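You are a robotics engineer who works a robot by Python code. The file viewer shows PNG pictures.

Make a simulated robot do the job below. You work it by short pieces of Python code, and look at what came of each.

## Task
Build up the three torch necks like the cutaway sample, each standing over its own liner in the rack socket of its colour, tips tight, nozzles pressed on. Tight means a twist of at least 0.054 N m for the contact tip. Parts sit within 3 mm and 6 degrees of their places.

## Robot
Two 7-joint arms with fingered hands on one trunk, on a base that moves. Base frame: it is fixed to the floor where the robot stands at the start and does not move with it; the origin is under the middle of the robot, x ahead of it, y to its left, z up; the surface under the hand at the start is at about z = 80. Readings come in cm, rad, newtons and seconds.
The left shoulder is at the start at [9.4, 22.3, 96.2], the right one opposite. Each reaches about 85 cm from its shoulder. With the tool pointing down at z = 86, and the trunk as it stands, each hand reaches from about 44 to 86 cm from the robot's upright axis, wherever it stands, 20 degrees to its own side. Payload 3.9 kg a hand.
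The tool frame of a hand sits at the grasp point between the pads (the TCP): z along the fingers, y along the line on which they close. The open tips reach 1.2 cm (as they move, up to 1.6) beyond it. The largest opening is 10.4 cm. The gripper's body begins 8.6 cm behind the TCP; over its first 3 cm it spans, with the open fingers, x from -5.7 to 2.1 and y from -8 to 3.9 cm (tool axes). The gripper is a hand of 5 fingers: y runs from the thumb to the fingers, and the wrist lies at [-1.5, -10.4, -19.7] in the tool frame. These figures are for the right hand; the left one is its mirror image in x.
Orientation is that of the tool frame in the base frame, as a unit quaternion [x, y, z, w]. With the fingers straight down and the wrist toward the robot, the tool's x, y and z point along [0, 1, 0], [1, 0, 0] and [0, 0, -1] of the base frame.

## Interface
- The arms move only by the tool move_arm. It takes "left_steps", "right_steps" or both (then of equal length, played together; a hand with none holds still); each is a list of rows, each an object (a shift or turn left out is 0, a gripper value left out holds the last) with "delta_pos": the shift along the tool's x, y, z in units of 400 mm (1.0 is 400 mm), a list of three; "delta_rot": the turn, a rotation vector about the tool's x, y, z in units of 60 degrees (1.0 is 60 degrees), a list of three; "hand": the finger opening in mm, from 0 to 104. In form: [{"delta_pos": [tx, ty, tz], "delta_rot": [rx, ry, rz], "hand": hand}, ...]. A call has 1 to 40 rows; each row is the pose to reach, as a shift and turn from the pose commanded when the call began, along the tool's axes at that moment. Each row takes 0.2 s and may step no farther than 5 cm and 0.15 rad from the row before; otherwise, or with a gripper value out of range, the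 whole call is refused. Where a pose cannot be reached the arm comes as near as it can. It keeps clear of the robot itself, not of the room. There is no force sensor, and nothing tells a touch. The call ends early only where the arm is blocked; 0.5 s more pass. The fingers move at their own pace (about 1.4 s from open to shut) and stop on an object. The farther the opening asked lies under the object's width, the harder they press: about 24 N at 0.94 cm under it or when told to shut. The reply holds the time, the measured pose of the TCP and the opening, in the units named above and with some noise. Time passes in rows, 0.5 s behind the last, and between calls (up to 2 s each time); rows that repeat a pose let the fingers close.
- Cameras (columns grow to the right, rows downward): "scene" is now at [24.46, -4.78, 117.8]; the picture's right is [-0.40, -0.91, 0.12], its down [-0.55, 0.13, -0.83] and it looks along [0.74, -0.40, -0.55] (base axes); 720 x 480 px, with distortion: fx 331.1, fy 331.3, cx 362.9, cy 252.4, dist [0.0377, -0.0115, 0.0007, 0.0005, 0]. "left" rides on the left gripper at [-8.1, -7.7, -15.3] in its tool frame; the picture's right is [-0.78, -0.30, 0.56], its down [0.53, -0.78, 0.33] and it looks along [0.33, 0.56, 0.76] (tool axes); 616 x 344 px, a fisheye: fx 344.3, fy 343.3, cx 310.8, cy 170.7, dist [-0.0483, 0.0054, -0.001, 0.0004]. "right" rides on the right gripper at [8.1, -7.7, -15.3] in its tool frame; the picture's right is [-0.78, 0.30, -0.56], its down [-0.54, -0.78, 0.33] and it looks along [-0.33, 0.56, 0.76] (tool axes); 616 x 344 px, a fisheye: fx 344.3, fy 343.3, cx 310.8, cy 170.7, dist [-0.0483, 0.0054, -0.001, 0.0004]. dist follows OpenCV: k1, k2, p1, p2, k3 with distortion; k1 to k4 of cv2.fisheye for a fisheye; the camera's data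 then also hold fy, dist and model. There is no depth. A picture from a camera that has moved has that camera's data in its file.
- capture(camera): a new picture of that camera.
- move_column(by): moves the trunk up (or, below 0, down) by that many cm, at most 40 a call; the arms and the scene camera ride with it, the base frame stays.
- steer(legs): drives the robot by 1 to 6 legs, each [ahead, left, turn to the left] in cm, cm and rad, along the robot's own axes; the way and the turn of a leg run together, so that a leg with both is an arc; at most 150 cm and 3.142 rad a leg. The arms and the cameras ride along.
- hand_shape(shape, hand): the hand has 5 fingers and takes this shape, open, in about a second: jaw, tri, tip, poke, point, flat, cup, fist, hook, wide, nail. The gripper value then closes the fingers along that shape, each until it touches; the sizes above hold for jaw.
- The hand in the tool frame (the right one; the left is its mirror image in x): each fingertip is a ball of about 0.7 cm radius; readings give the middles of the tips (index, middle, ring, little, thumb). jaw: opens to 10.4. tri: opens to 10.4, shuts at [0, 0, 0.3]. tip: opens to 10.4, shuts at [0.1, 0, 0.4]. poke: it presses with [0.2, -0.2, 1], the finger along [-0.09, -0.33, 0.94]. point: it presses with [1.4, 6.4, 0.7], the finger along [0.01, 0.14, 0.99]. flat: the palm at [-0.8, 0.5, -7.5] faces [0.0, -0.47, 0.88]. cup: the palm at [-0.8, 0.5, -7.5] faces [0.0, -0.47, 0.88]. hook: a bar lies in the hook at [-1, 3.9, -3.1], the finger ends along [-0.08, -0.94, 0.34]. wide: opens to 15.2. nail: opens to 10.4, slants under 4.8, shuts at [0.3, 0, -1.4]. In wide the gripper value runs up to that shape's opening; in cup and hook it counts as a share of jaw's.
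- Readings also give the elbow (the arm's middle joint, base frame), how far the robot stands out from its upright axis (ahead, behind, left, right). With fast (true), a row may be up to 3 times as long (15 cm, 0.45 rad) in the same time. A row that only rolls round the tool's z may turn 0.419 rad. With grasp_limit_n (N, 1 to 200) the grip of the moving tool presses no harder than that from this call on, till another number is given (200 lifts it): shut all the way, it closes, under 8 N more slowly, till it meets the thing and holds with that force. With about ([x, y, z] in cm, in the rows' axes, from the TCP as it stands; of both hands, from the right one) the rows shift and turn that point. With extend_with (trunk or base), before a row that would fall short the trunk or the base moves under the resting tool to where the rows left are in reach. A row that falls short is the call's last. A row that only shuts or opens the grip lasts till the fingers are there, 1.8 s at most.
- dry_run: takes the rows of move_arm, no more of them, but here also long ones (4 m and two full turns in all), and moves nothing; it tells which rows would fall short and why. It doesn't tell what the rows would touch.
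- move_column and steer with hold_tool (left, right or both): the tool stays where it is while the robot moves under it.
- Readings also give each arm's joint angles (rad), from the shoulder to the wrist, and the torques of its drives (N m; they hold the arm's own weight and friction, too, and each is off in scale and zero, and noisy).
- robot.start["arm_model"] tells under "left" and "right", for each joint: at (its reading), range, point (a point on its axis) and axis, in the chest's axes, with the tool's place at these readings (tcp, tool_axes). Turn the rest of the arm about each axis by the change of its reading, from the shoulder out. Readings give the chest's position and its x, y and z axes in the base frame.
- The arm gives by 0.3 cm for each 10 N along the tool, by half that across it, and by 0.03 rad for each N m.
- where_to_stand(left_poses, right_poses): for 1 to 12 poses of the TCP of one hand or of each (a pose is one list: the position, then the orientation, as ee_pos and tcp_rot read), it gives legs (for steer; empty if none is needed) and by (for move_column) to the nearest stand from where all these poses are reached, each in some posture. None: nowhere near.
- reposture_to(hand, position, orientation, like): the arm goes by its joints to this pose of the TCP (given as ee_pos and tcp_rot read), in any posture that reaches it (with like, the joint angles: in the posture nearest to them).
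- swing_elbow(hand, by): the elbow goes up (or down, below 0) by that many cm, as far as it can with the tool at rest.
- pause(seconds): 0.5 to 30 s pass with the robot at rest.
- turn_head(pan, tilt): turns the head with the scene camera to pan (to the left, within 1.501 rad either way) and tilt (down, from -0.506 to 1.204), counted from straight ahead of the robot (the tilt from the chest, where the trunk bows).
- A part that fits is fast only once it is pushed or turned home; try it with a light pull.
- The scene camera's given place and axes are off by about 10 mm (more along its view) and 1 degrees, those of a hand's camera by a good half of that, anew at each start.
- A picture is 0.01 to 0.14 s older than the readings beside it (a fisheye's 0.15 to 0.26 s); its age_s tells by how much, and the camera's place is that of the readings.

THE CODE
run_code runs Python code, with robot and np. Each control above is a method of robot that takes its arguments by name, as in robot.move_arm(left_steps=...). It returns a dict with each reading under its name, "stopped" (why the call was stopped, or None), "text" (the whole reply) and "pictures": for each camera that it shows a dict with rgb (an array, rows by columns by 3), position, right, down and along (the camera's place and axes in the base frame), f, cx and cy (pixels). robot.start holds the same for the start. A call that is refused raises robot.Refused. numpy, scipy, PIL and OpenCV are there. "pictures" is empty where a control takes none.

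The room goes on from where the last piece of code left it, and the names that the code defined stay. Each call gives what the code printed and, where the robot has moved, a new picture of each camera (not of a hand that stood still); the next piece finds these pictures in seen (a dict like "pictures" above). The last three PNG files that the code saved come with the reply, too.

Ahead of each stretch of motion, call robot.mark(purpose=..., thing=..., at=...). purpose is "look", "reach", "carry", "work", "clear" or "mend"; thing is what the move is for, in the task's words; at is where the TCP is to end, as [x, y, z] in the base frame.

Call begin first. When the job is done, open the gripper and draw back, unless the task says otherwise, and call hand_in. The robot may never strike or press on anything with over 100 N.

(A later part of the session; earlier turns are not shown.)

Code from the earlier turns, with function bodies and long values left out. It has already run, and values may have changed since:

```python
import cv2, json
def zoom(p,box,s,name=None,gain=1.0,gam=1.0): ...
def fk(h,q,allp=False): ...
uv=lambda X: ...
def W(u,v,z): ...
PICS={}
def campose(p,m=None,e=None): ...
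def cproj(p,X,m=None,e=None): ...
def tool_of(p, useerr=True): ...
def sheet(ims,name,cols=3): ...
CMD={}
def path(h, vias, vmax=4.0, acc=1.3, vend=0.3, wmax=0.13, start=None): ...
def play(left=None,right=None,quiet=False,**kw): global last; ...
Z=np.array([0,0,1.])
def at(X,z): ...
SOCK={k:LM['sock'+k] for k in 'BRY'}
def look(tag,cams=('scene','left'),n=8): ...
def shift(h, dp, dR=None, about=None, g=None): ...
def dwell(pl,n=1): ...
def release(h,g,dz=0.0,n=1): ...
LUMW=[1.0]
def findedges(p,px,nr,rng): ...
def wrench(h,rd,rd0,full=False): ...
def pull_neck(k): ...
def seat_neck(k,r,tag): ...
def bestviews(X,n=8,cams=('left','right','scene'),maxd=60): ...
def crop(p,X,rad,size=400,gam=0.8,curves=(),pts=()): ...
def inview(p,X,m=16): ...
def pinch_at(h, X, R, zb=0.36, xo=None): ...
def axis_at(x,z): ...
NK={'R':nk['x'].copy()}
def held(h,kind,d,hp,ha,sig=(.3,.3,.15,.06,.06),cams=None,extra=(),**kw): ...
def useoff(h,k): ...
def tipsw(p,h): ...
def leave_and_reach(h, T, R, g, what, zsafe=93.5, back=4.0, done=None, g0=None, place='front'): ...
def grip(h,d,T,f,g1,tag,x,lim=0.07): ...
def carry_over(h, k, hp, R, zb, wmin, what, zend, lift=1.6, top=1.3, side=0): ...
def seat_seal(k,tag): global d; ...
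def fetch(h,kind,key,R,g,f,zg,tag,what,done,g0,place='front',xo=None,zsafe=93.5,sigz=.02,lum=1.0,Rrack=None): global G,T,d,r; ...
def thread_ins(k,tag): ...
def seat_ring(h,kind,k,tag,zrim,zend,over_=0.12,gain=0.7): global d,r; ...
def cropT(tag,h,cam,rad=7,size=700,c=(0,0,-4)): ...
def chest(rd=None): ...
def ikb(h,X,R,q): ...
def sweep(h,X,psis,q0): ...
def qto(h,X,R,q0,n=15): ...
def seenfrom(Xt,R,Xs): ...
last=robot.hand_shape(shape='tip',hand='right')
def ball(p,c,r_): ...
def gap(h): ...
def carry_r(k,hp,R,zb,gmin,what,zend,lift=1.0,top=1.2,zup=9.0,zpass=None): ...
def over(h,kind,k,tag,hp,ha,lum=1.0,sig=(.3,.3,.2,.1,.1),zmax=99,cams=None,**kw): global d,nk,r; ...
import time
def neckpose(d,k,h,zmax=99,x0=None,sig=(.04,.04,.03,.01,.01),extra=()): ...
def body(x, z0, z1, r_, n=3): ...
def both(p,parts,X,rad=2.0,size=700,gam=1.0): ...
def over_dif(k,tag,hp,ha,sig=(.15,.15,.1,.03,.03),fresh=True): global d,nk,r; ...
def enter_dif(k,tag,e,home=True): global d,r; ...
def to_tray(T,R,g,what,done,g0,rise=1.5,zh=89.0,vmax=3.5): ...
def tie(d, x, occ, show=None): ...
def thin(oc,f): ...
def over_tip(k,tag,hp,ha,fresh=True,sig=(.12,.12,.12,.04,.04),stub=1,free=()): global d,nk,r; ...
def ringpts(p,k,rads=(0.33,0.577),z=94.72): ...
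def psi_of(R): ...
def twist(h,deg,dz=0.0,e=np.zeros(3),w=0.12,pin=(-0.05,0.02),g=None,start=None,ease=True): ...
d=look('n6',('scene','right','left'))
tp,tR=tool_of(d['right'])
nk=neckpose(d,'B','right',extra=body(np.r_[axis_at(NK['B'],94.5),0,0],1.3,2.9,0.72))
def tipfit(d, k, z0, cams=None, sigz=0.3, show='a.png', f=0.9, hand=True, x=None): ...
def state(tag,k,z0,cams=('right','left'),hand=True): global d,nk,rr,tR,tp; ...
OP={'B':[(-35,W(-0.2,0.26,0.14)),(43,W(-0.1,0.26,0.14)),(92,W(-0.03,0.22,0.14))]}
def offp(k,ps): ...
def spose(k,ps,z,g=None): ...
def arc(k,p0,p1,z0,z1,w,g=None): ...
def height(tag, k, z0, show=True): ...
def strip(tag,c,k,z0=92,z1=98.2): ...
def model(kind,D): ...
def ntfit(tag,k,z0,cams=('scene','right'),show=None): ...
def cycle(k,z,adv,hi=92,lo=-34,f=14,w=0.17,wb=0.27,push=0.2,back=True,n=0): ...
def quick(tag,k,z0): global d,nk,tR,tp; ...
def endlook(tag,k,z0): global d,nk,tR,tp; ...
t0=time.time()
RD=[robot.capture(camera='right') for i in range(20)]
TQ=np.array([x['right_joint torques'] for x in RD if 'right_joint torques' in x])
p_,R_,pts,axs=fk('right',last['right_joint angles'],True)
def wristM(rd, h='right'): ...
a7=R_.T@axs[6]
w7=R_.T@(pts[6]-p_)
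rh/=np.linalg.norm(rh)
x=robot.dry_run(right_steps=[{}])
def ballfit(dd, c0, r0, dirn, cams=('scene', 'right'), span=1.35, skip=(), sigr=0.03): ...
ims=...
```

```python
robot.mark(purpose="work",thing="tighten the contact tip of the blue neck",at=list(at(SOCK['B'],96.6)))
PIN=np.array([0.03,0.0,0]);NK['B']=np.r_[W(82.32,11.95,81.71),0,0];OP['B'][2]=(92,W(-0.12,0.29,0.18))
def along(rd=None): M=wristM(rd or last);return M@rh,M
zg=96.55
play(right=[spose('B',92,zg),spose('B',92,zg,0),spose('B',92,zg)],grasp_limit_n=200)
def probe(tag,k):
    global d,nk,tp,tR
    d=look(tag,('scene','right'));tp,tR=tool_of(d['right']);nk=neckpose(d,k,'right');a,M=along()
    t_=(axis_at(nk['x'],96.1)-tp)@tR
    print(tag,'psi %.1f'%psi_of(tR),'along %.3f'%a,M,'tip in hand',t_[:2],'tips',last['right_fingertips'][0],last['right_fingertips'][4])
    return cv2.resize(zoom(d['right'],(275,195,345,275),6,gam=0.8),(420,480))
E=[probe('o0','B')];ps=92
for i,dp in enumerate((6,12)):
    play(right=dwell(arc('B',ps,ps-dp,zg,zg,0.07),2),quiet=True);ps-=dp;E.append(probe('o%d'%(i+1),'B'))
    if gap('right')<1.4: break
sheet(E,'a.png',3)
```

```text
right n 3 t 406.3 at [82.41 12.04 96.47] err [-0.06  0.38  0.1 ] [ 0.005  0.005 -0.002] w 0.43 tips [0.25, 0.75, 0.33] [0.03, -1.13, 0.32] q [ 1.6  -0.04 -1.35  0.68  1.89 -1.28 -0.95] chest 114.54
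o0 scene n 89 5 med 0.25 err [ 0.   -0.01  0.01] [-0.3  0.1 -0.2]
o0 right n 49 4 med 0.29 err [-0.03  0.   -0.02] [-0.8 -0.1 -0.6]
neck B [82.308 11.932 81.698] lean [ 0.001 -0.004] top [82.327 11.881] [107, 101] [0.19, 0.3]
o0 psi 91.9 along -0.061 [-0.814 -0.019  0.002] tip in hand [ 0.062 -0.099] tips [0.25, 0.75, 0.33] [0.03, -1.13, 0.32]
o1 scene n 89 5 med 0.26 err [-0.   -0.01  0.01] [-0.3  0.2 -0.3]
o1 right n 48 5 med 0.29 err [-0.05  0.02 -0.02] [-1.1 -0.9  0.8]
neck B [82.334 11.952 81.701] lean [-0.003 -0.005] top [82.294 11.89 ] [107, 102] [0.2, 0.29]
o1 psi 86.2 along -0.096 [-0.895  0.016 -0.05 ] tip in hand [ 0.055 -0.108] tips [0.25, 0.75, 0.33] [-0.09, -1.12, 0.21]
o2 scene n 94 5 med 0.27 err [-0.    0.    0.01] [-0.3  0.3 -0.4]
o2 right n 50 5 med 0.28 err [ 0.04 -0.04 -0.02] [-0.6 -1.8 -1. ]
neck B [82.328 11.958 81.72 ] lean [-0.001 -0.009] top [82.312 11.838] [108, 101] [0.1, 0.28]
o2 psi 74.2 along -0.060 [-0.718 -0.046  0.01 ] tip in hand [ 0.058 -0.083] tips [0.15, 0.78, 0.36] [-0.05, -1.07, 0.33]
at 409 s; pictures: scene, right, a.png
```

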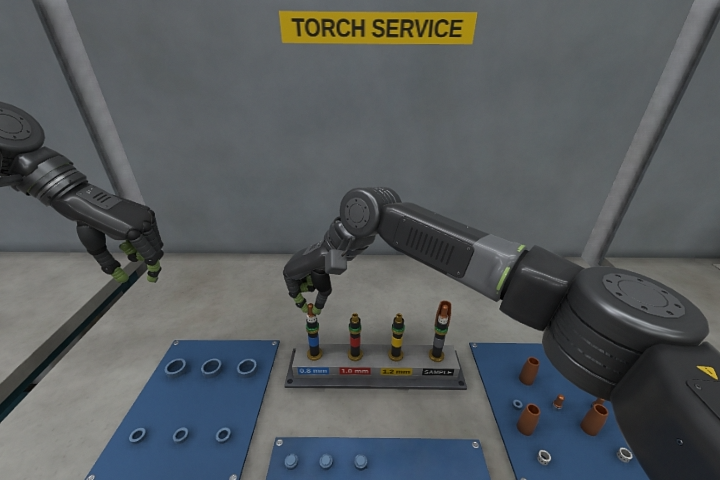

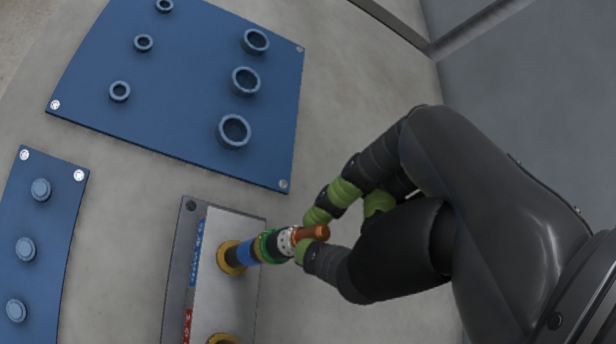

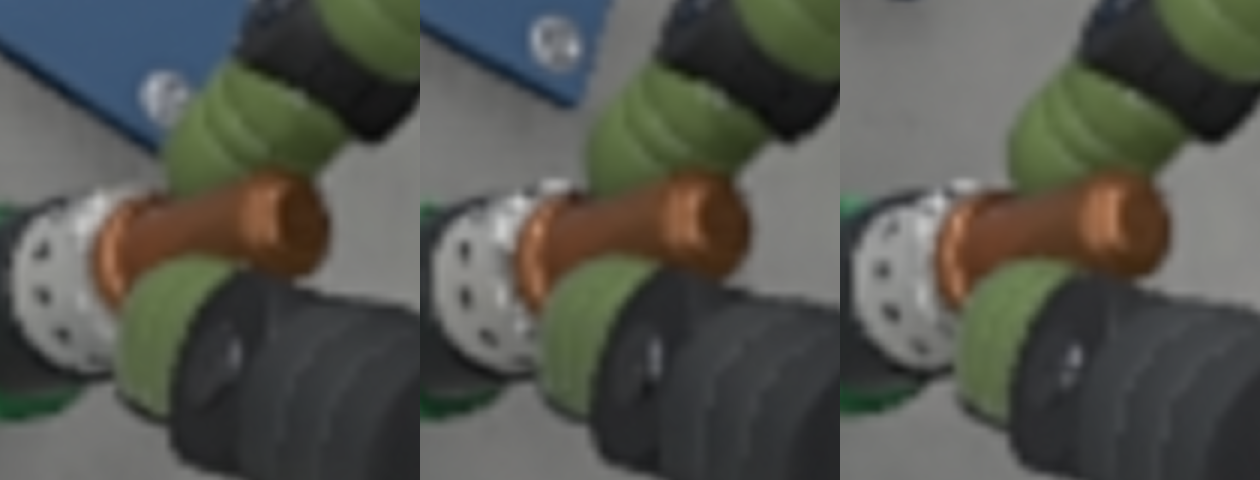

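```python
E=E[-1:]
for i,dp in enumerate((27,27,27,27)):
    play(right=dwell(arc('B',ps,ps-dp,zg,zg,0.13),2),quiet=True);ps-=dp;E.append(probe('o%d'%(i+3),'B'))
    if gap('right')<1.4 or along()[0]>0.0: break
sheet(E,'a.png',3)
```

```text
o3 scene n 105 5 med 0.27 err [ 0.   -0.02 -0.01] [-0.1  0.1 -0.4]
o3 right n 34 4 med 0.34 err [ 0.07 -0.05 -0.02] [0.7 0.6 1.2]
neck B [82.282 11.925 81.779] lean [0.042 0.039] top [82.82  12.426] [105, 94] [0.15, 0.2]
o3 psi 46.9 along -0.058 [-1.787  0.564 -0.225] tip in hand [0.249 0.95 ] tips [0.49, -1.34, -0.47] [-0.65, 0.31, -0.3]
at 411 s; pictures: scene, right, a.png
```

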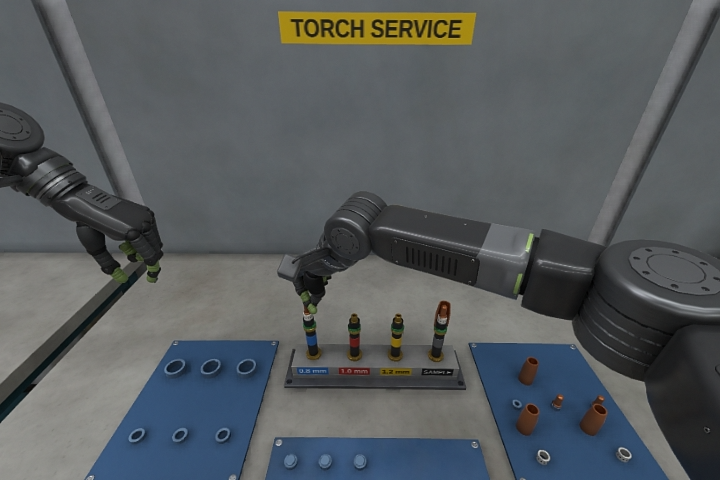

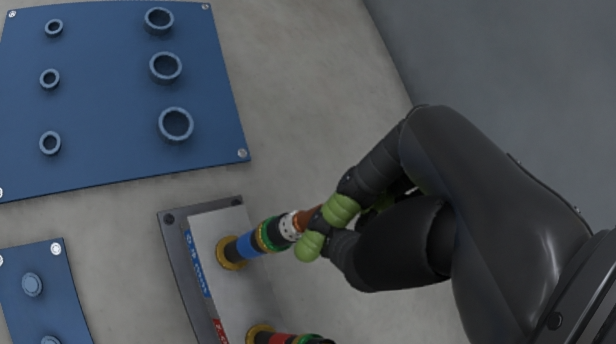

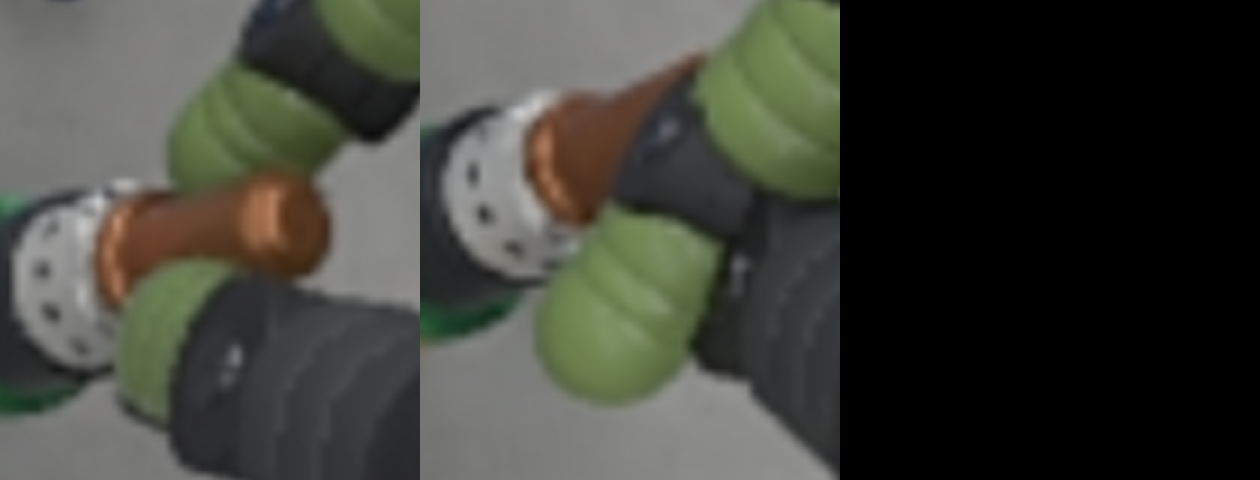

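```python
robot.mark(purpose="mend",thing="contact tip of the blue neck: free the crossed fingers and take a new bite",at=list(at(SOCK['B'],96.6)))
p0,R0=CMD['right'];e=R0@np.array([-0.4,-1.2,0])
play(right=[shift('right',0.5*e),shift('right',e),shift('right',e*1.1+0.1*Z),shift('right',e*1.1+0.1*Z)]);print(along())
d=look('o4',('scene','right','left'));nk=neckpose(d,'B','right');tp,tR=tool_of(d['right']);print((axis_at(nk['x'],96.3)-tp)@tR)
sheet([crop(d[c],axis_at(nk['x'],96.3),3,500) for c in d],'a.png',3)
```

```text
right n 4 t 412.2 at [81.73 10.69 96.69] err [-0.13  0.3   0.19] [-0.004  0.003  0.005] w 0.01 tips [0.5, -1.39, -0.31] [-0.5, 0.46, -0.3] q [ 1.73  0.18 -1.64  1.27  1.48 -0.93  0.33] chest 114.49
(np.float64(-0.08310275368781336), array([-0.74 , -0.049, -0.013]))
o4 scene n 107 6 med 0.28 err [ 0.   -0.02  0.01] [-0.   0.2 -0.2]
o4 right n 33 3 med 0.50 err [-0.02  0.02  0.05] [ 1.5 -0.4  0.1]
o4 left n 79 5 med 0.30 err [-0.06 -0.05  0.05] [ 0.9  0.2 -0.1]
neck B [82.352 11.991 81.735] lean [0.001 0.002] top [82.36  12.015] [108, 102, 97] [0.11, 0.22, 0.28]
[0.49  1.368 0.455]
at 412 s; pictures: scene, right, a.png
```

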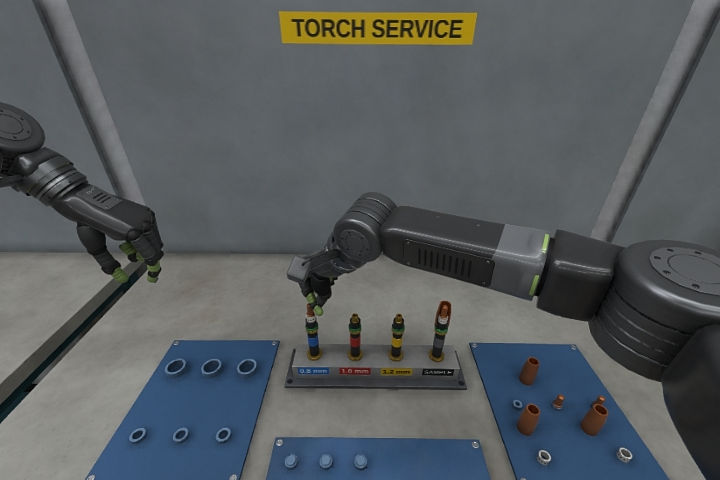

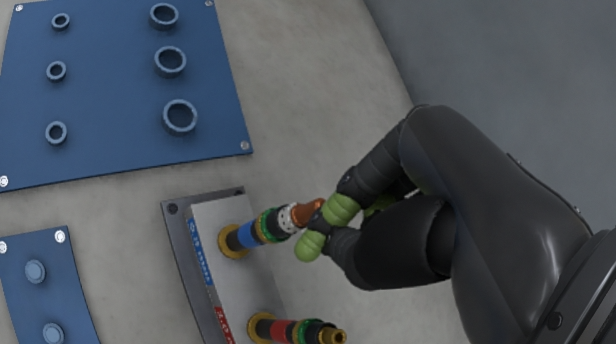

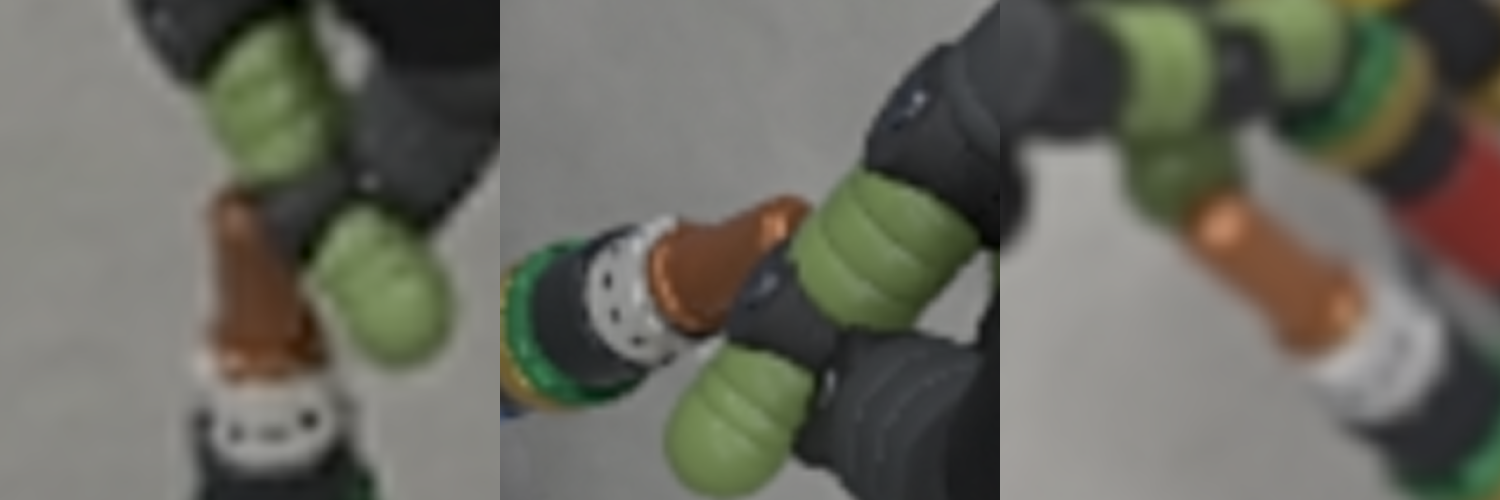

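```python
p0,R0=CMD['right']
pl=[shift('right',0.5*Z),shift('right',1.4*Z),shift('right',2.1*Z),shift('right',2.1*Z,g=21)]
pl+=path('right',[spose('B',80,98.8,21),spose('B',92,98.2,21),spose('B',92,zg,21)],vmax=1.2,wmax=0.14,start=pl[-1][:2],vend=0.15)
play(right=dwell(pl,2))
robot.mark(purpose="work",thing="tighten the contact tip of the blue neck",at=list(at(SOCK['B'],96.6)))
E=[probe('p0','B')];a=ntfit('p0','B',93.95)
tw=tipsw(d['right'],'right');a1,i1=ballfit(d,tw[0],0.68,tR@np.array([0,-0.55,0.83]));b1,i2=ballfit(d,tw[1],0.8,tR@np.array([0,0.5,0.87]))
print((a1[:3]-tp)@tR,(b1[:3]-tp)@tR,(axis_at(a['x'],96.1)-tp)@tR)
sheet([strip(t,c,'B') for c in('right','scene') for t in('n141','n16','p0')],'b.png',6)
```

```text
right n 14 t 415.6 at [82.38 12.05 96.54] err [-0.09  0.39  0.17] [-0.001  0.004  0.   ] w 2.1 tips [-0.01, 1.81, 0.36] [0.11, -1.92, 0.3] q [ 1.61 -0.04 -1.42  0.68  1.96 -1.25 -0.96] chest 114.61
p0 scene n 92 5 med 0.26 err [ 0.   -0.01  0.01] [-0.3  0.3 -0.2]
p0 right n 48 5 med 0.28 err [-0.11 -0.06 -0.05] [-0.2  0.4  0.4]
neck B [82.371 11.976 81.715] lean [-0.002  0.001] top [82.34 11.99] [109, 98] [0.19, 0.2]
p0 psi 91.9 along 0.047 [-0.699 -0.128  0.171] tip in hand [0.009 0.014] tips [-0.01, 1.81, 0.36] [0.11, -1.92, 0.3]
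p0 neck [82.355 11.981 81.686] lean [0.003 0.002] tip origin 93.955 [147, 141] [0.1, 0.28]
[-0.04   1.814  0.58 ] [-0.045 -1.877  0.381] [-0.051  0.023  0.416]
at 416 s; pictures: scene, right, b.png
```

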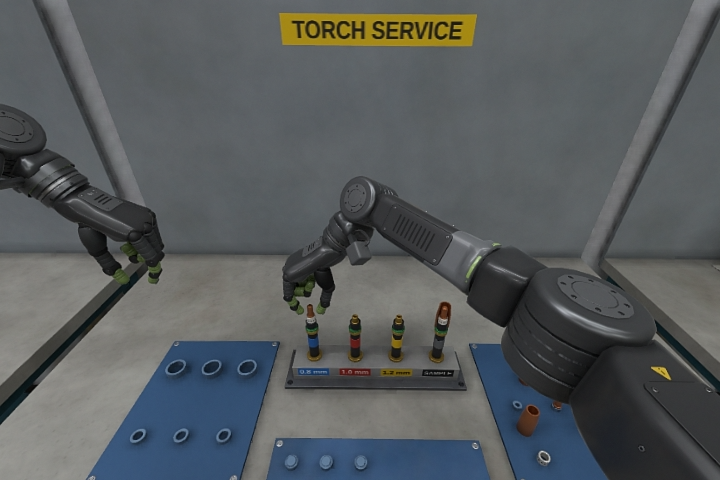

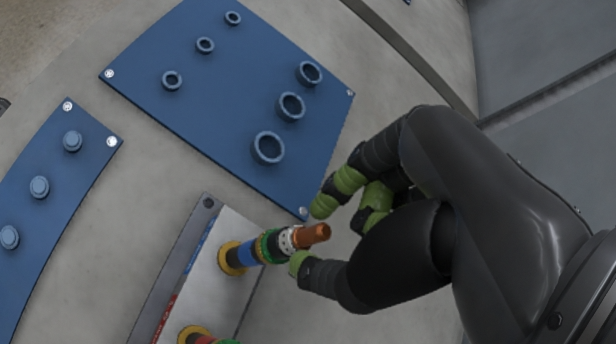

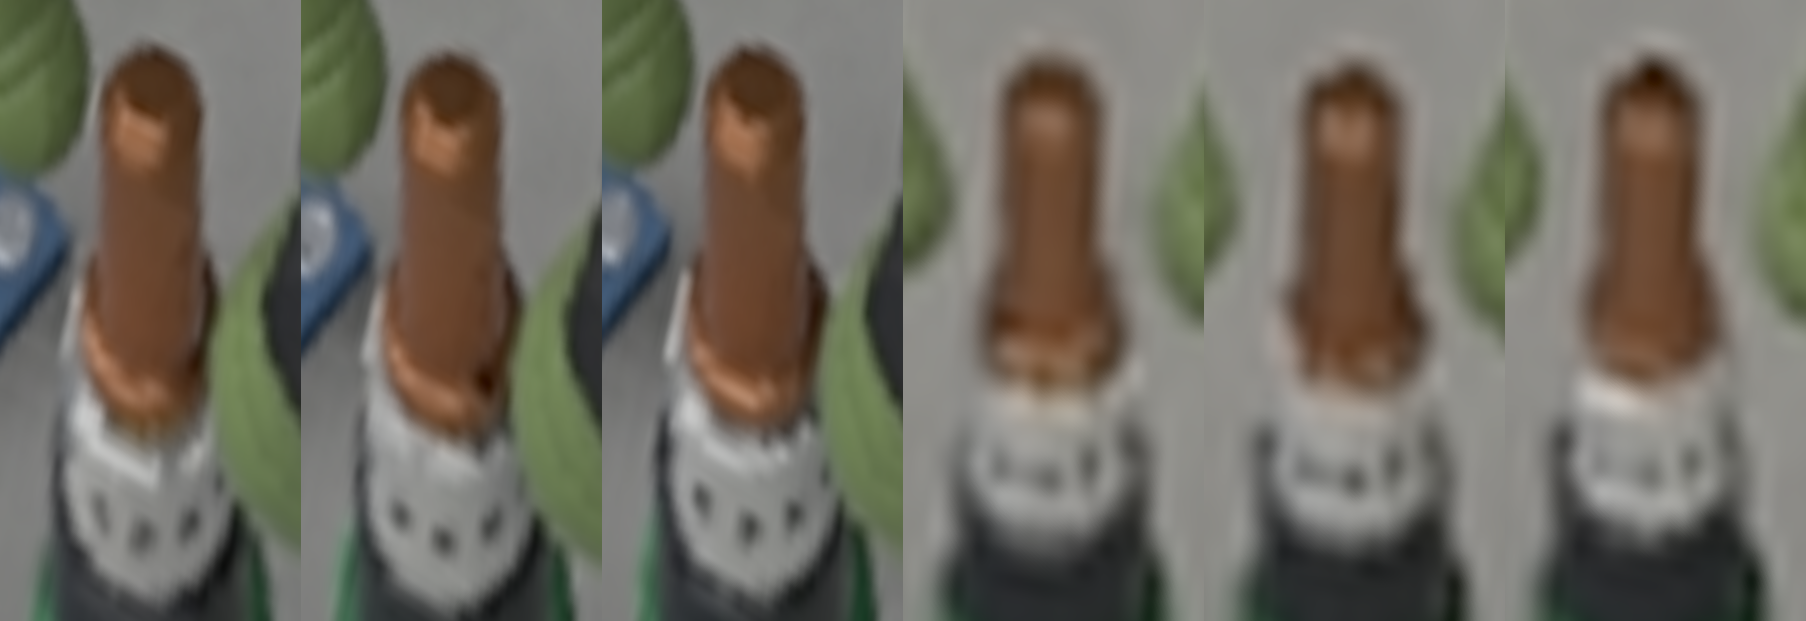

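```python
NK['B']=np.r_[W(82.35,11.98,81.71),0,0];OP['B'][2]=(92,W(-0.09,0.32,0.18))
def gcol(im): im=im.astype(np.float32);s=im.sum(2)+30;return np.dstack([(im[...,1]-im[...,2])/s,(im[...,0]-im[...,1])/s])
def track(a,b,box,rng=7):
    # shift of a patch from picture a to b, by colour only, in px
    A=cv2.resize(gcol(a['rgb']),None,fx=4,fy=4,interpolation=cv2.INTER_CUBIC);B=cv2.resize(gcol(b['rgb']),None,fx=4,fy=4,interpolation=cv2.INTER_CUBIC)
    x0,y0,x1,y1=[4*v for v in box];m=cv2.matchTemplate(B[y0-4*rng:y1+4*rng,x0-4*rng:x1+4*rng],A[y0:y1,x0:x1],cv2.TM_SQDIFF);j,i=np.unravel_index(m.argmin(),m.shape);return np.array([i/4-rng,j/4-rng])
def pix2xy(p,X):
    tp_,tR_=tool_of(p);q=cproj(p,tp_+(np.array(X)+np.array([[0,0,0],[.1,0,0],[0,.1,0]]))@tR_.T);return np.linalg.inv((q[1:]-q[0]).T/0.1)
def give(t0,t1):
    a,b=PICS[t0]['right'],PICS[t1]['right'];o=[]
    for nm,box,X in(('index',(300,203,330,221),(0,1,0.3)),('thumb',(291,240,308,266),(0,-1,0.3)),('tip',(316,222,334,240),(0,0,-0.6))):
        o.append(pix2xy(a,X)@track(a,b,box))
    print('   give index',o[0].round(2),'thumb',o[1].round(2),'tip',o[2].round(2),'shear %.2f'%(o[0][0]-o[1][0]));return o
give('o0','o1');give('o0','o2');give('n4','o0')
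play(right=[shift('right',0*Z,g=0),shift('right',0*Z)],grasp_limit_n=12,quiet=True)
E=[probe('p1','B')];give('n4','p1');ps=92
for i,dp in enumerate((10,10,10)):
    play(right=dwell(arc('B',ps,ps-dp,zg,zg,0.08),2),quiet=True);ps-=dp;E.append(probe('p%d'%(i+2),'B'));o=give('p1','p%d'%(i+2))
    if gap('right')<1.5 or o[0][0]-o[1][0]>0.3 or abs(o[2][0])>0.25: break
sheet(E,'a.png',4)
```

```text
give index [ 0.02 -0.01] thumb [-0.02 -0.01] tip [-0.01  0.01] shear 0.03
   give index [ 0.02 -0.01] thumb [-0.   -0.01] tip [-0.01  0.01] shear 0.02
   give index [-0.05 -0.14] thumb [-0.09  0.08] tip [ 0.06 -0.06] shear 0.04
p1 scene n 90 5 med 0.27 err [-0.   -0.01  0.01] [-0.3  0.1 -0.2]
p1 right n 49 4 med 0.28 err [-0.08 -0.03 -0.02] [-1.1  0.5  0.5]
neck B [82.385 11.968 81.705] lean [-0.003  0.001] top [82.346 11.985] [109, 99] [0.19, 0.27]
p1 psi 91.9 along -0.061 [-0.755 -0.055  0.017] tip in hand [0.047 0.023] tips [0.03, 0.88, 0.32] [-0.05, -1.09, 0.3]
   give index [-0.14 -0.02] thumb [-0.07  0.08] tip [0.02 0.01] shear -0.06
p2 scene n 92 5 med 0.25 err [ 0.   -0.01  0.02] [-0.1  0.4 -0.4]
p2 right n 49 5 med 0.28 err [-0.   -0.04 -0.01] [ 0.  -1.  -0.5]
neck B [82.314 11.941 81.721] lean [ 0.005 -0.001] top [82.38  11.923] [104, 99] [0.19, 0.21]
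p2 psi 82.2 along -0.075 [-0.907 -0.089  0.03 ] tip in hand [-0.013 -0.046] tips [0.03, 0.88, 0.32] [-0.1, -1.13, 0.36]
   give index [ 0.02 -0.01] thumb [-0.1  -0.04] tip [-0.06 -0.03] shear 0.12
p3 scene n 100 5 med 0.25 err [ 0.   -0.01  0.01] [-0.1  0.3 -0.4]
p3 right n 47 5 med 0.29 err [-0.09  0.08  0.07] [ 0.7 -0.9 -1.4]
neck B [82.32  11.95  81.742] lean [-0.002 -0.002] top [82.291 11.919] [105, 100] [0.2, 0.21]
p3 psi 72.0 along -0.025 [-0.929 -0.071  0.078] tip in hand [ 0.09  -0.076] tips [0.03, 0.88, 0.32] [0.03, -1.09, 0.26]
   give index [ 0.04 -0.  ] thumb [ 0.07 -0.08] tip [ 0.07 -0.09] shear -0.04
p4 scene n 105 5 med 0.28 err [ 0.   -0.02  0.  ] [-0.1  0.1 -0.2]
p4 right n 46 5 med 0.38 err [ 0.12  0.12 -0.02] [ 0.2 -2.3  0.5]
neck B [82.309 11.945 81.767] lean [-0.005  0.   ] top [82.244 11.946] [107, 101] [0.18, 0.21]
p4 psi 62.4 along -0.048 [-0.9   -0.055  0.042] tip in hand [ 0.045 -0.07 ] tips [0.03, 0.88, 0.32] [-0.15, -1.14, 0.32]
   give index [ 0.02 -0.01] thumb [-0.04 -0.06] tip [-0.   -0.06] shear 0.05
at 422 s; pictures: scene, right, a.png
```

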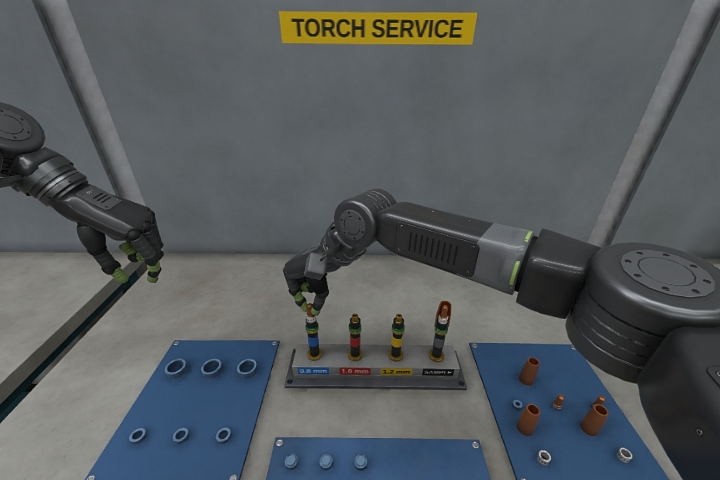

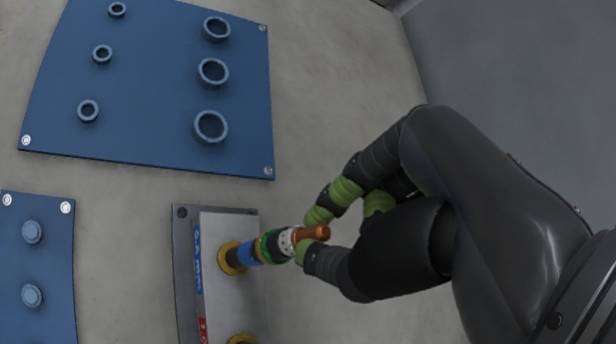

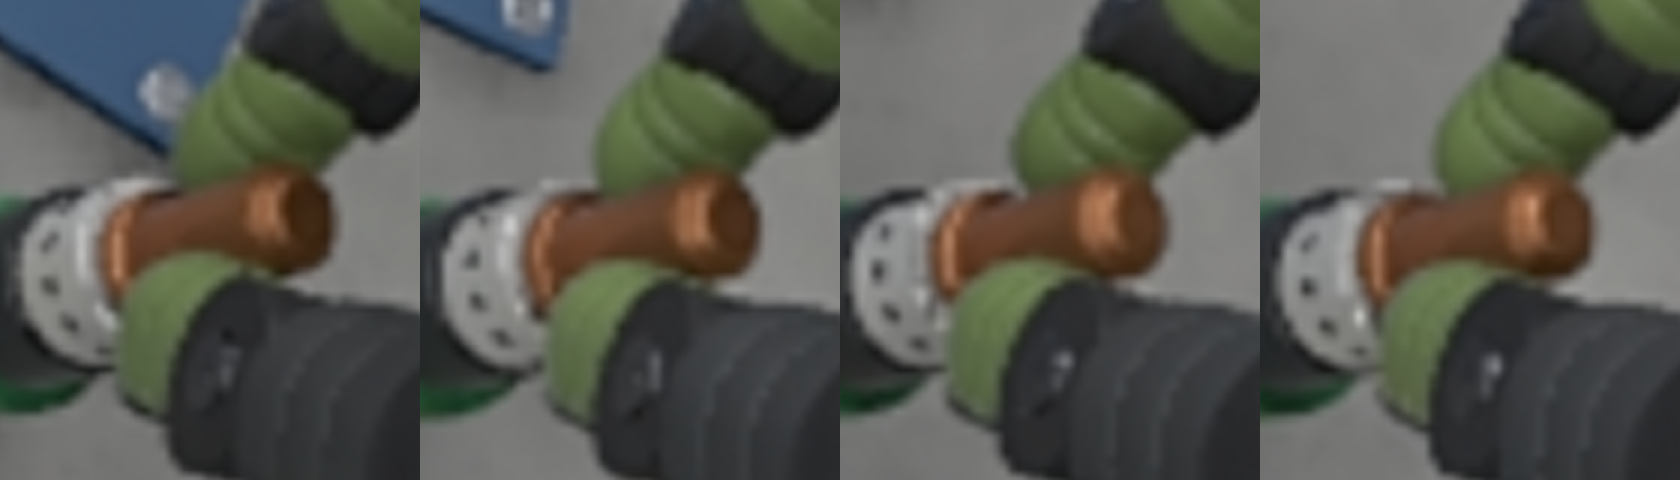

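```python
E=E[-1:]
for i,dp in enumerate((24,24,24,24)):
    play(right=dwell(arc('B',ps,ps-dp,zg,zg,0.13),2),quiet=True);ps-=dp;E.append(probe('p%d'%(i+5),'B'));o=give('p1','p%d'%(i+5))
    if gap('right')<1.5 or o[0][0]-o[1][0]>0.25 or abs(o[2][0])>0.25: break
sheet(E,'a.png',3)
```

```text
p5 scene n 109 5 med 0.25 err [ 0.03 -0.04 -0.01] [ 0.1  0.  -0.3]
p5 right n 38 3 med 0.30 err [ 0.16 -0.01  0.03] [ 0.1 -1.3 -0.7]
neck B [82.282 12.007 81.78 ] lean [ 0.037 -0.036] top [82.764 11.541] [107, 101] [0.12, 0.23]
p5 psi 38.1 along 0.019 [-1.074 -0.434  0.327] tip in hand [-0.745 -0.001] tips [0.19, 0.34, 0.28] [0.11, -0.67, 0.16]
   give index [ 0.04 -0.2 ] thumb [0.07 0.15] tip [-0.5  -0.03] shear -0.04
at 424 s; pictures: scene, right, a.png
```

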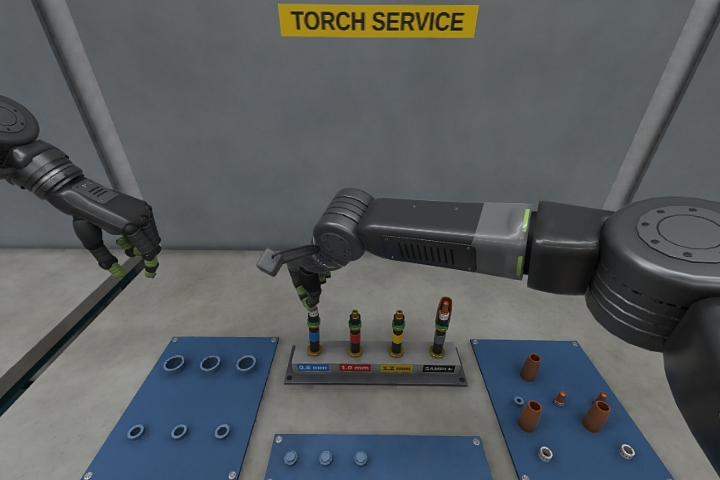

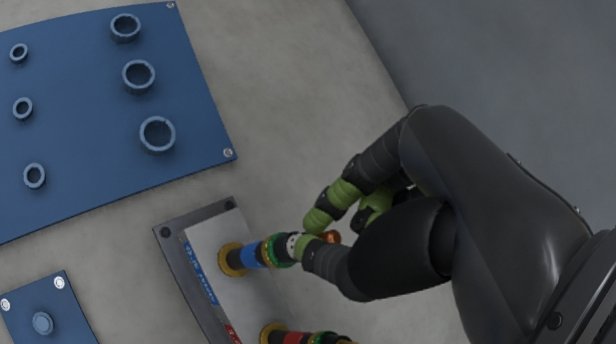

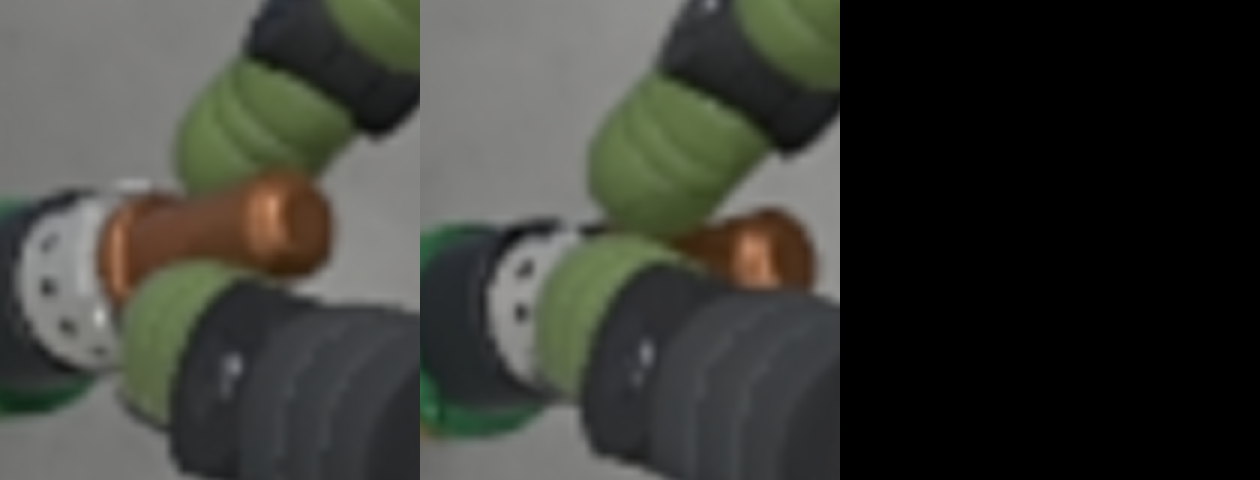

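```python
def reads(n=3):
    global last
    o=[]
    for i in range(n):
        last=robot.pause(seconds=0.5);o.append(np.r_[along()[0],along()[1],last['right_joint torques'][4:],last['time_s']])
    o=np.array(o);print(o.round(3));return o.mean(0)
a0=reads(2)
play(right=release('right',21));print(along())
a1=reads(2);print('difference',(a0-a1).round(3))
E=[probe('p6','B')]
```

```text
[[ -0.06   -1.002  -0.405   0.217  -0.75    0.58   -0.07  424.3  ]
 [ -0.04   -0.684  -0.238   0.129  -0.48    0.42   -0.04  424.8  ]]
right n 1 t 425.8 at [82.42 12.08 96.7 ] err [-0.05  0.39  0.3 ] [0.    0.002 0.001] w 2.14 tips [0.01, 1.73, 0.44] [-0.02, -1.93, 0.25] q [ 1.86  0.11 -1.83  1.26  1.51 -0.85  0.59] chest 113.88
(np.float64(-0.06771356322660133), array([-0.851, -0.052,  0.014]))
[[ -0.039  -0.881  -0.091   0.069  -0.44    0.67    0.    426.3  ]
 [ -0.045  -0.868  -0.06    0.046  -0.41    0.68    0.    426.9  ]]
difference [-0.008  0.032 -0.246  0.116 -0.19  -0.175 -0.055 -2.05 ]
p6 scene n 110 5 med 0.26 err [ 0.01 -0.03 -0.01] [-0.1 -0.  -0.2]
p6 right n 36 3 med 0.30 err [0.12 0.03 0.02] [ 0.9 -0.7  0.1]
neck B [82.337 11.937 81.766] lean [-0.003  0.002] top [82.292 11.957] [107, 97] [0.1, 0.22]
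p6 psi 38.1 along -0.045 [-0.868 -0.06   0.046] tip in hand [-0.064 -0.134] tips [0.01, 1.73, 0.44] [-0.02, -1.93, 0.25]
at 427 s; pictures: scene, right
```

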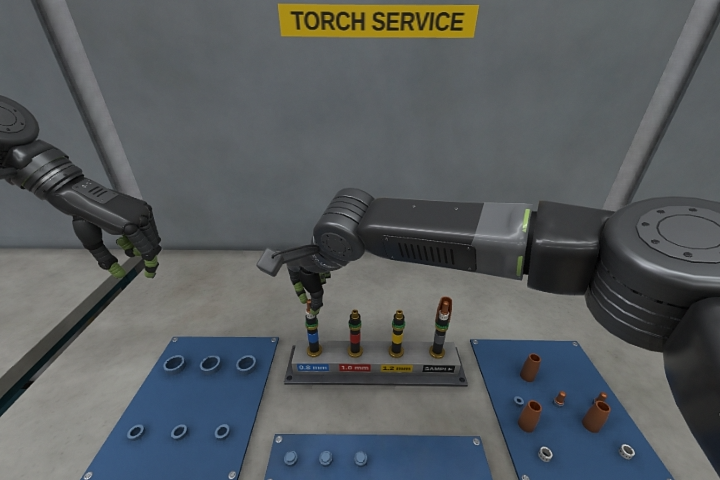

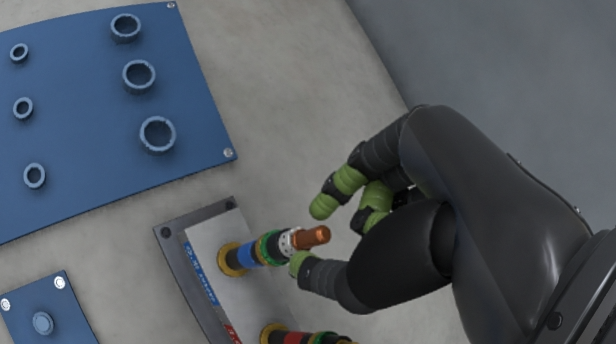

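```python
t_=(axis_at(nk['x'],96.1)-tp)@tR;e=tR@np.array([t_[0]-0.04,t_[1]+0.03,0])-0.08*Z;print(uv(e))
play(right=[shift('right',e),shift('right',e,g=0),shift('right',e)],grasp_limit_n=20,quiet=True)
E=[probe('q0','B')]
play(right=twist('right',-21,w=0.125,pin=(0.04,-0.03),ease=False),quiet=True);print('dyn',along(),last['right_fingertips'][0],last['right_fingertips'][4])
pic=last['pictures']['right'];print(pic.get('age_s'))
E.append(cv2.resize(zoom(pic,(275,195,345,275),6,gam=0.8),(420,480)))
E.append(probe('q1','B'));give('q0','q1');a0=reads(2);E.append(probe('q2','B'));give('q0','q2')
sheet(E,'a.png',4)
```

```text
[-0.018 -0.146 -0.08 ]
q0 scene n 112 5 med 0.25 err [ 0.01 -0.02 -0.01] [-0.1 -0.1 -0.1]
q0 right n 36 2 med 0.28 err [-0.01  0.14 -0.08] [0.1 0.4 2. ]
neck B [82.305 11.959 81.765] lean [0.    0.007] top [82.309 12.047] [109, 101] [0.1, 0.19]
q0 psi 38.1 along -0.036 [-0.811  0.019  0.011] tip in hand [0.223 0.023] tips [0.23, 0.97, 0.4] [0.11, -0.99, 0.37]
dyn (np.float64(-0.07630632989056975), array([-0.858, -0.12 ,  0.04 ])) [0.19, 0.91, 0.42] [-0.2, -1.04, 0.28]
Traceback (most recent call last):
  File "code176", line 5, in <module>
    pic=last['pictures']['right'];print(pic.get('age_s'))
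        ~~~~~~~~~~~~~~~~^^^^^^^^^
KeyError: 'right'
at 430 s; pictures: scene, right
```

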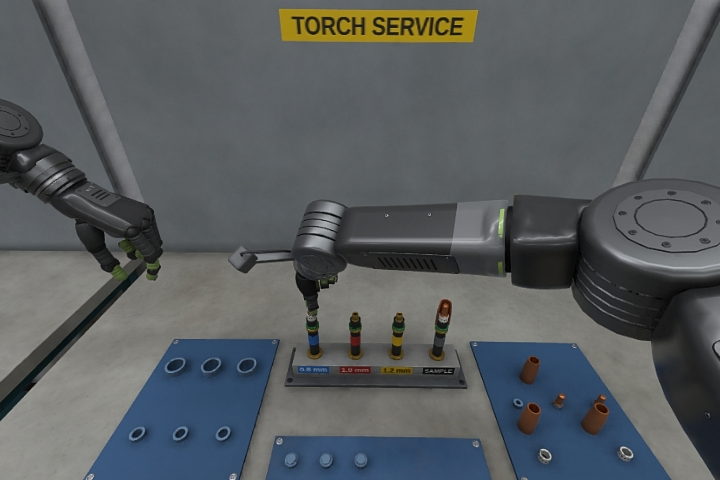

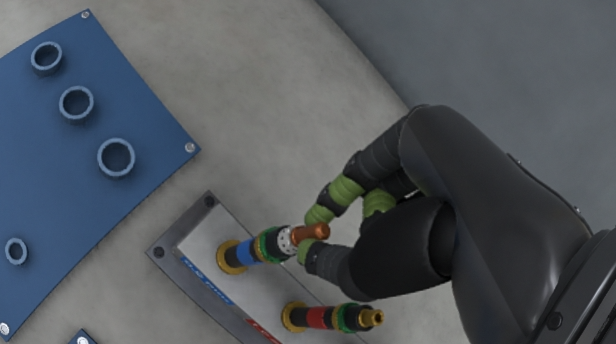

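```python
E.append(probe('q1','B'));give('q0','q1');give('o0','q0');give('o0','q1')
sheet(E,'a.png',2)
```

```text
q1 scene n 103 6 med 0.26 err [0.01 0.   0.02] [-0.1  0.1 -0.2]
q1 right n 26 2 med 0.28 err [-0.07  0.12  0.02] [1.4 0.3 1.3]
neck B [82.301 11.987 81.746] lean [ 0.001 -0.005] top [82.32  11.923] [105, 100] [0.11, 0.21]
q1 psi 17.2 along -0.076 [-0.858 -0.12   0.04 ] tip in hand [ 0.104 -0.021] tips [0.19, 0.91, 0.42] [-0.2, -1.04, 0.28]
   give index [-0.15 -0.05] thumb [-0.13 -0.07] tip [-0.13 -0.06] shear -0.02
   give index [0.07 0.23] thumb [0.01 0.11] tip [0.11 0.12] shear 0.06
   give index [-0.08  0.18] thumb [-0.13  0.03] tip [0.   0.06] shear 0.04
at 430 s; pictures: a.png
```

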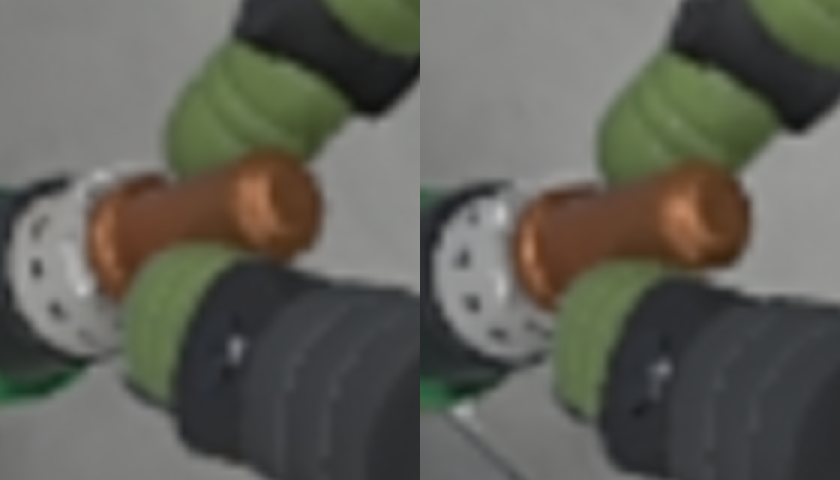

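```python
E=E[-1:]
for i in range(4):
    play(right=twist('right',-9,w=0.08,pin=(0.06,-0.03),ease=False),quiet=True)
    E.append(probe('q%d'%(i+2),'B'));o=give('o0','q%d'%(i+2));a=ntfit('q%d'%(i+2),'B',93.95)
    if gap('right')<1.6 or o[0][0]-o[1][0]>0.3 or abs(o[2][0]-(o[0][0]+o[1][0])/2)>0.17: break
sheet(E,'a.png',3)
```

```text
q2 scene n 105 6 med 0.27 err [ 0.02 -0.05 -0.  ] [ 0.1  0.  -0.5]
q2 right n 20 2 med 0.85 err [ 0.03 -0.15  0.05] [-2.4  0.6  5.7]
neck B [82.36  11.953 81.693] lean [ 0.025 -0.003] top [82.692 11.918] [100, 83] [0.36, 0.48]
q2 psi 8.4 along -0.118 [-1.444 -0.639  0.306] tip in hand [-0.075  0.512] tips [0.31, 0.19, 0.07] [-0.3, -0.44, 0.09]
   give index [0.52 0.01] thumb [-0.05  0.46] tip [-0.22  0.55] shear 0.57
q2 neck [82.257 11.985 81.698] lean [0.038 0.001] tip origin 93.950 [84, 92] [0.51, 0.33]
at 431 s; pictures: scene, right, a.png
```

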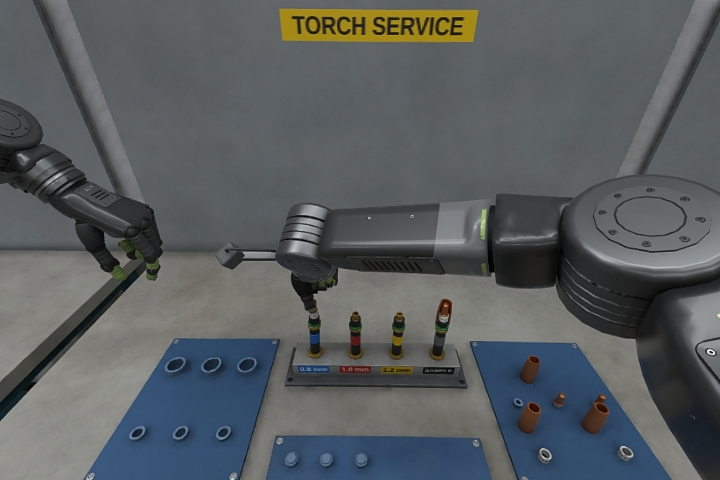

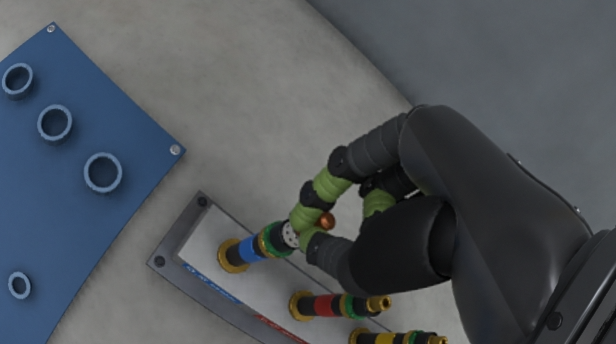

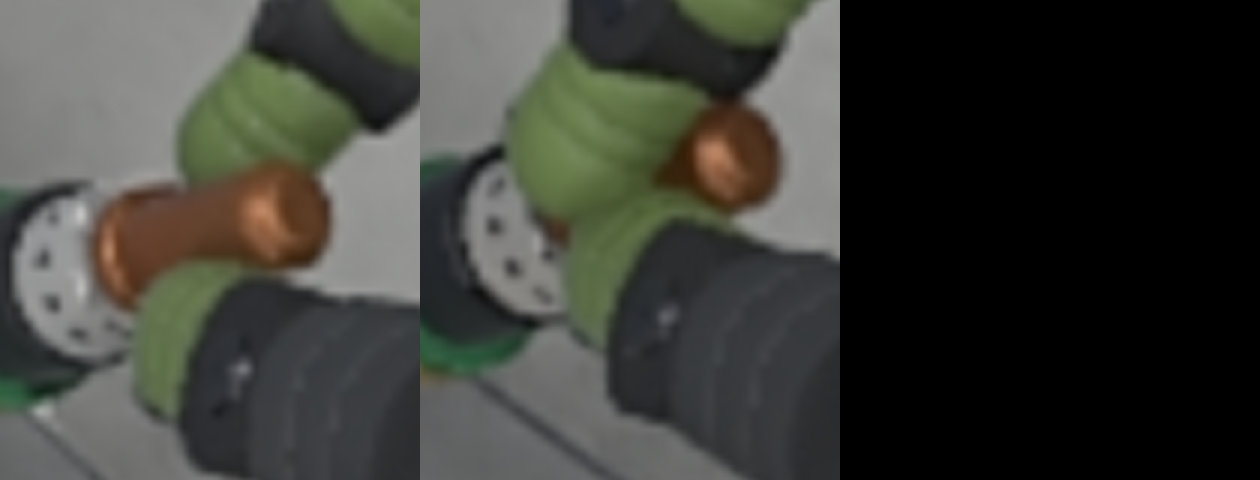

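```python
robot.mark(purpose="mend",thing="contact tip of the blue neck: free the pinch that rolled off it",at=list(at(SOCK['B'],96.6)))
last=robot.pause(seconds=0.5);print(last['right_fingertips'],along())
if gap('right')>0:
    play(right=release('right',21));E=[probe('q6','B')];a=ntfit('q6','B',93.95)
else: E=[probe('q6','B')]
sheet(E,'a.png',1)
```

```text
[[0.21, 0.03, 0.31], [-0.76, -0.35, -4.72], [-2.5, -0.74, -5.56], [-3.59, -0.76, -6.21], [-0.12, -1.04, 0.31]] (np.float64(-0.07931557895666733), array([-1.392, -0.755,  0.406]))
right n 1 t 432.6 at [82.32 11.86 96.41] err [-0.12  0.34  0.09] [ 0.001  0.002 -0.003] w 2.49 tips [0.0, 1.73, 0.39] [-0.04, -1.92, 0.36] q [ 1.92 -0.   -1.92  1.27  1.33 -1.06  1.28] chest 114.25
q6 scene n 102 6 med 0.24 err [ 0.   -0.03 -0.01] [-0.  -0.1 -0.4]
q6 right n 17 2 med 0.37 err [ 0.05 -0.08  0.03] [-1.  -0.4 -2.4]
neck B [82.302 11.98  81.73 ] lean [-0.  0.] top [82.296 11.984] [105, 92] [0.12, 0.22]
q6 psi 8.0 along -0.092 [-0.917  0.042 -0.057] tip in hand [ 0.236 -0.014] tips [0.0, 1.73, 0.39] [-0.04, -1.92, 0.36]
q6 neck [82.306 11.987 81.747] lean [-0.003 -0.001] tip origin 94.013 [99, 131] [0.11, 0.2]
at 433 s; pictures: scene, right, a.png
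```

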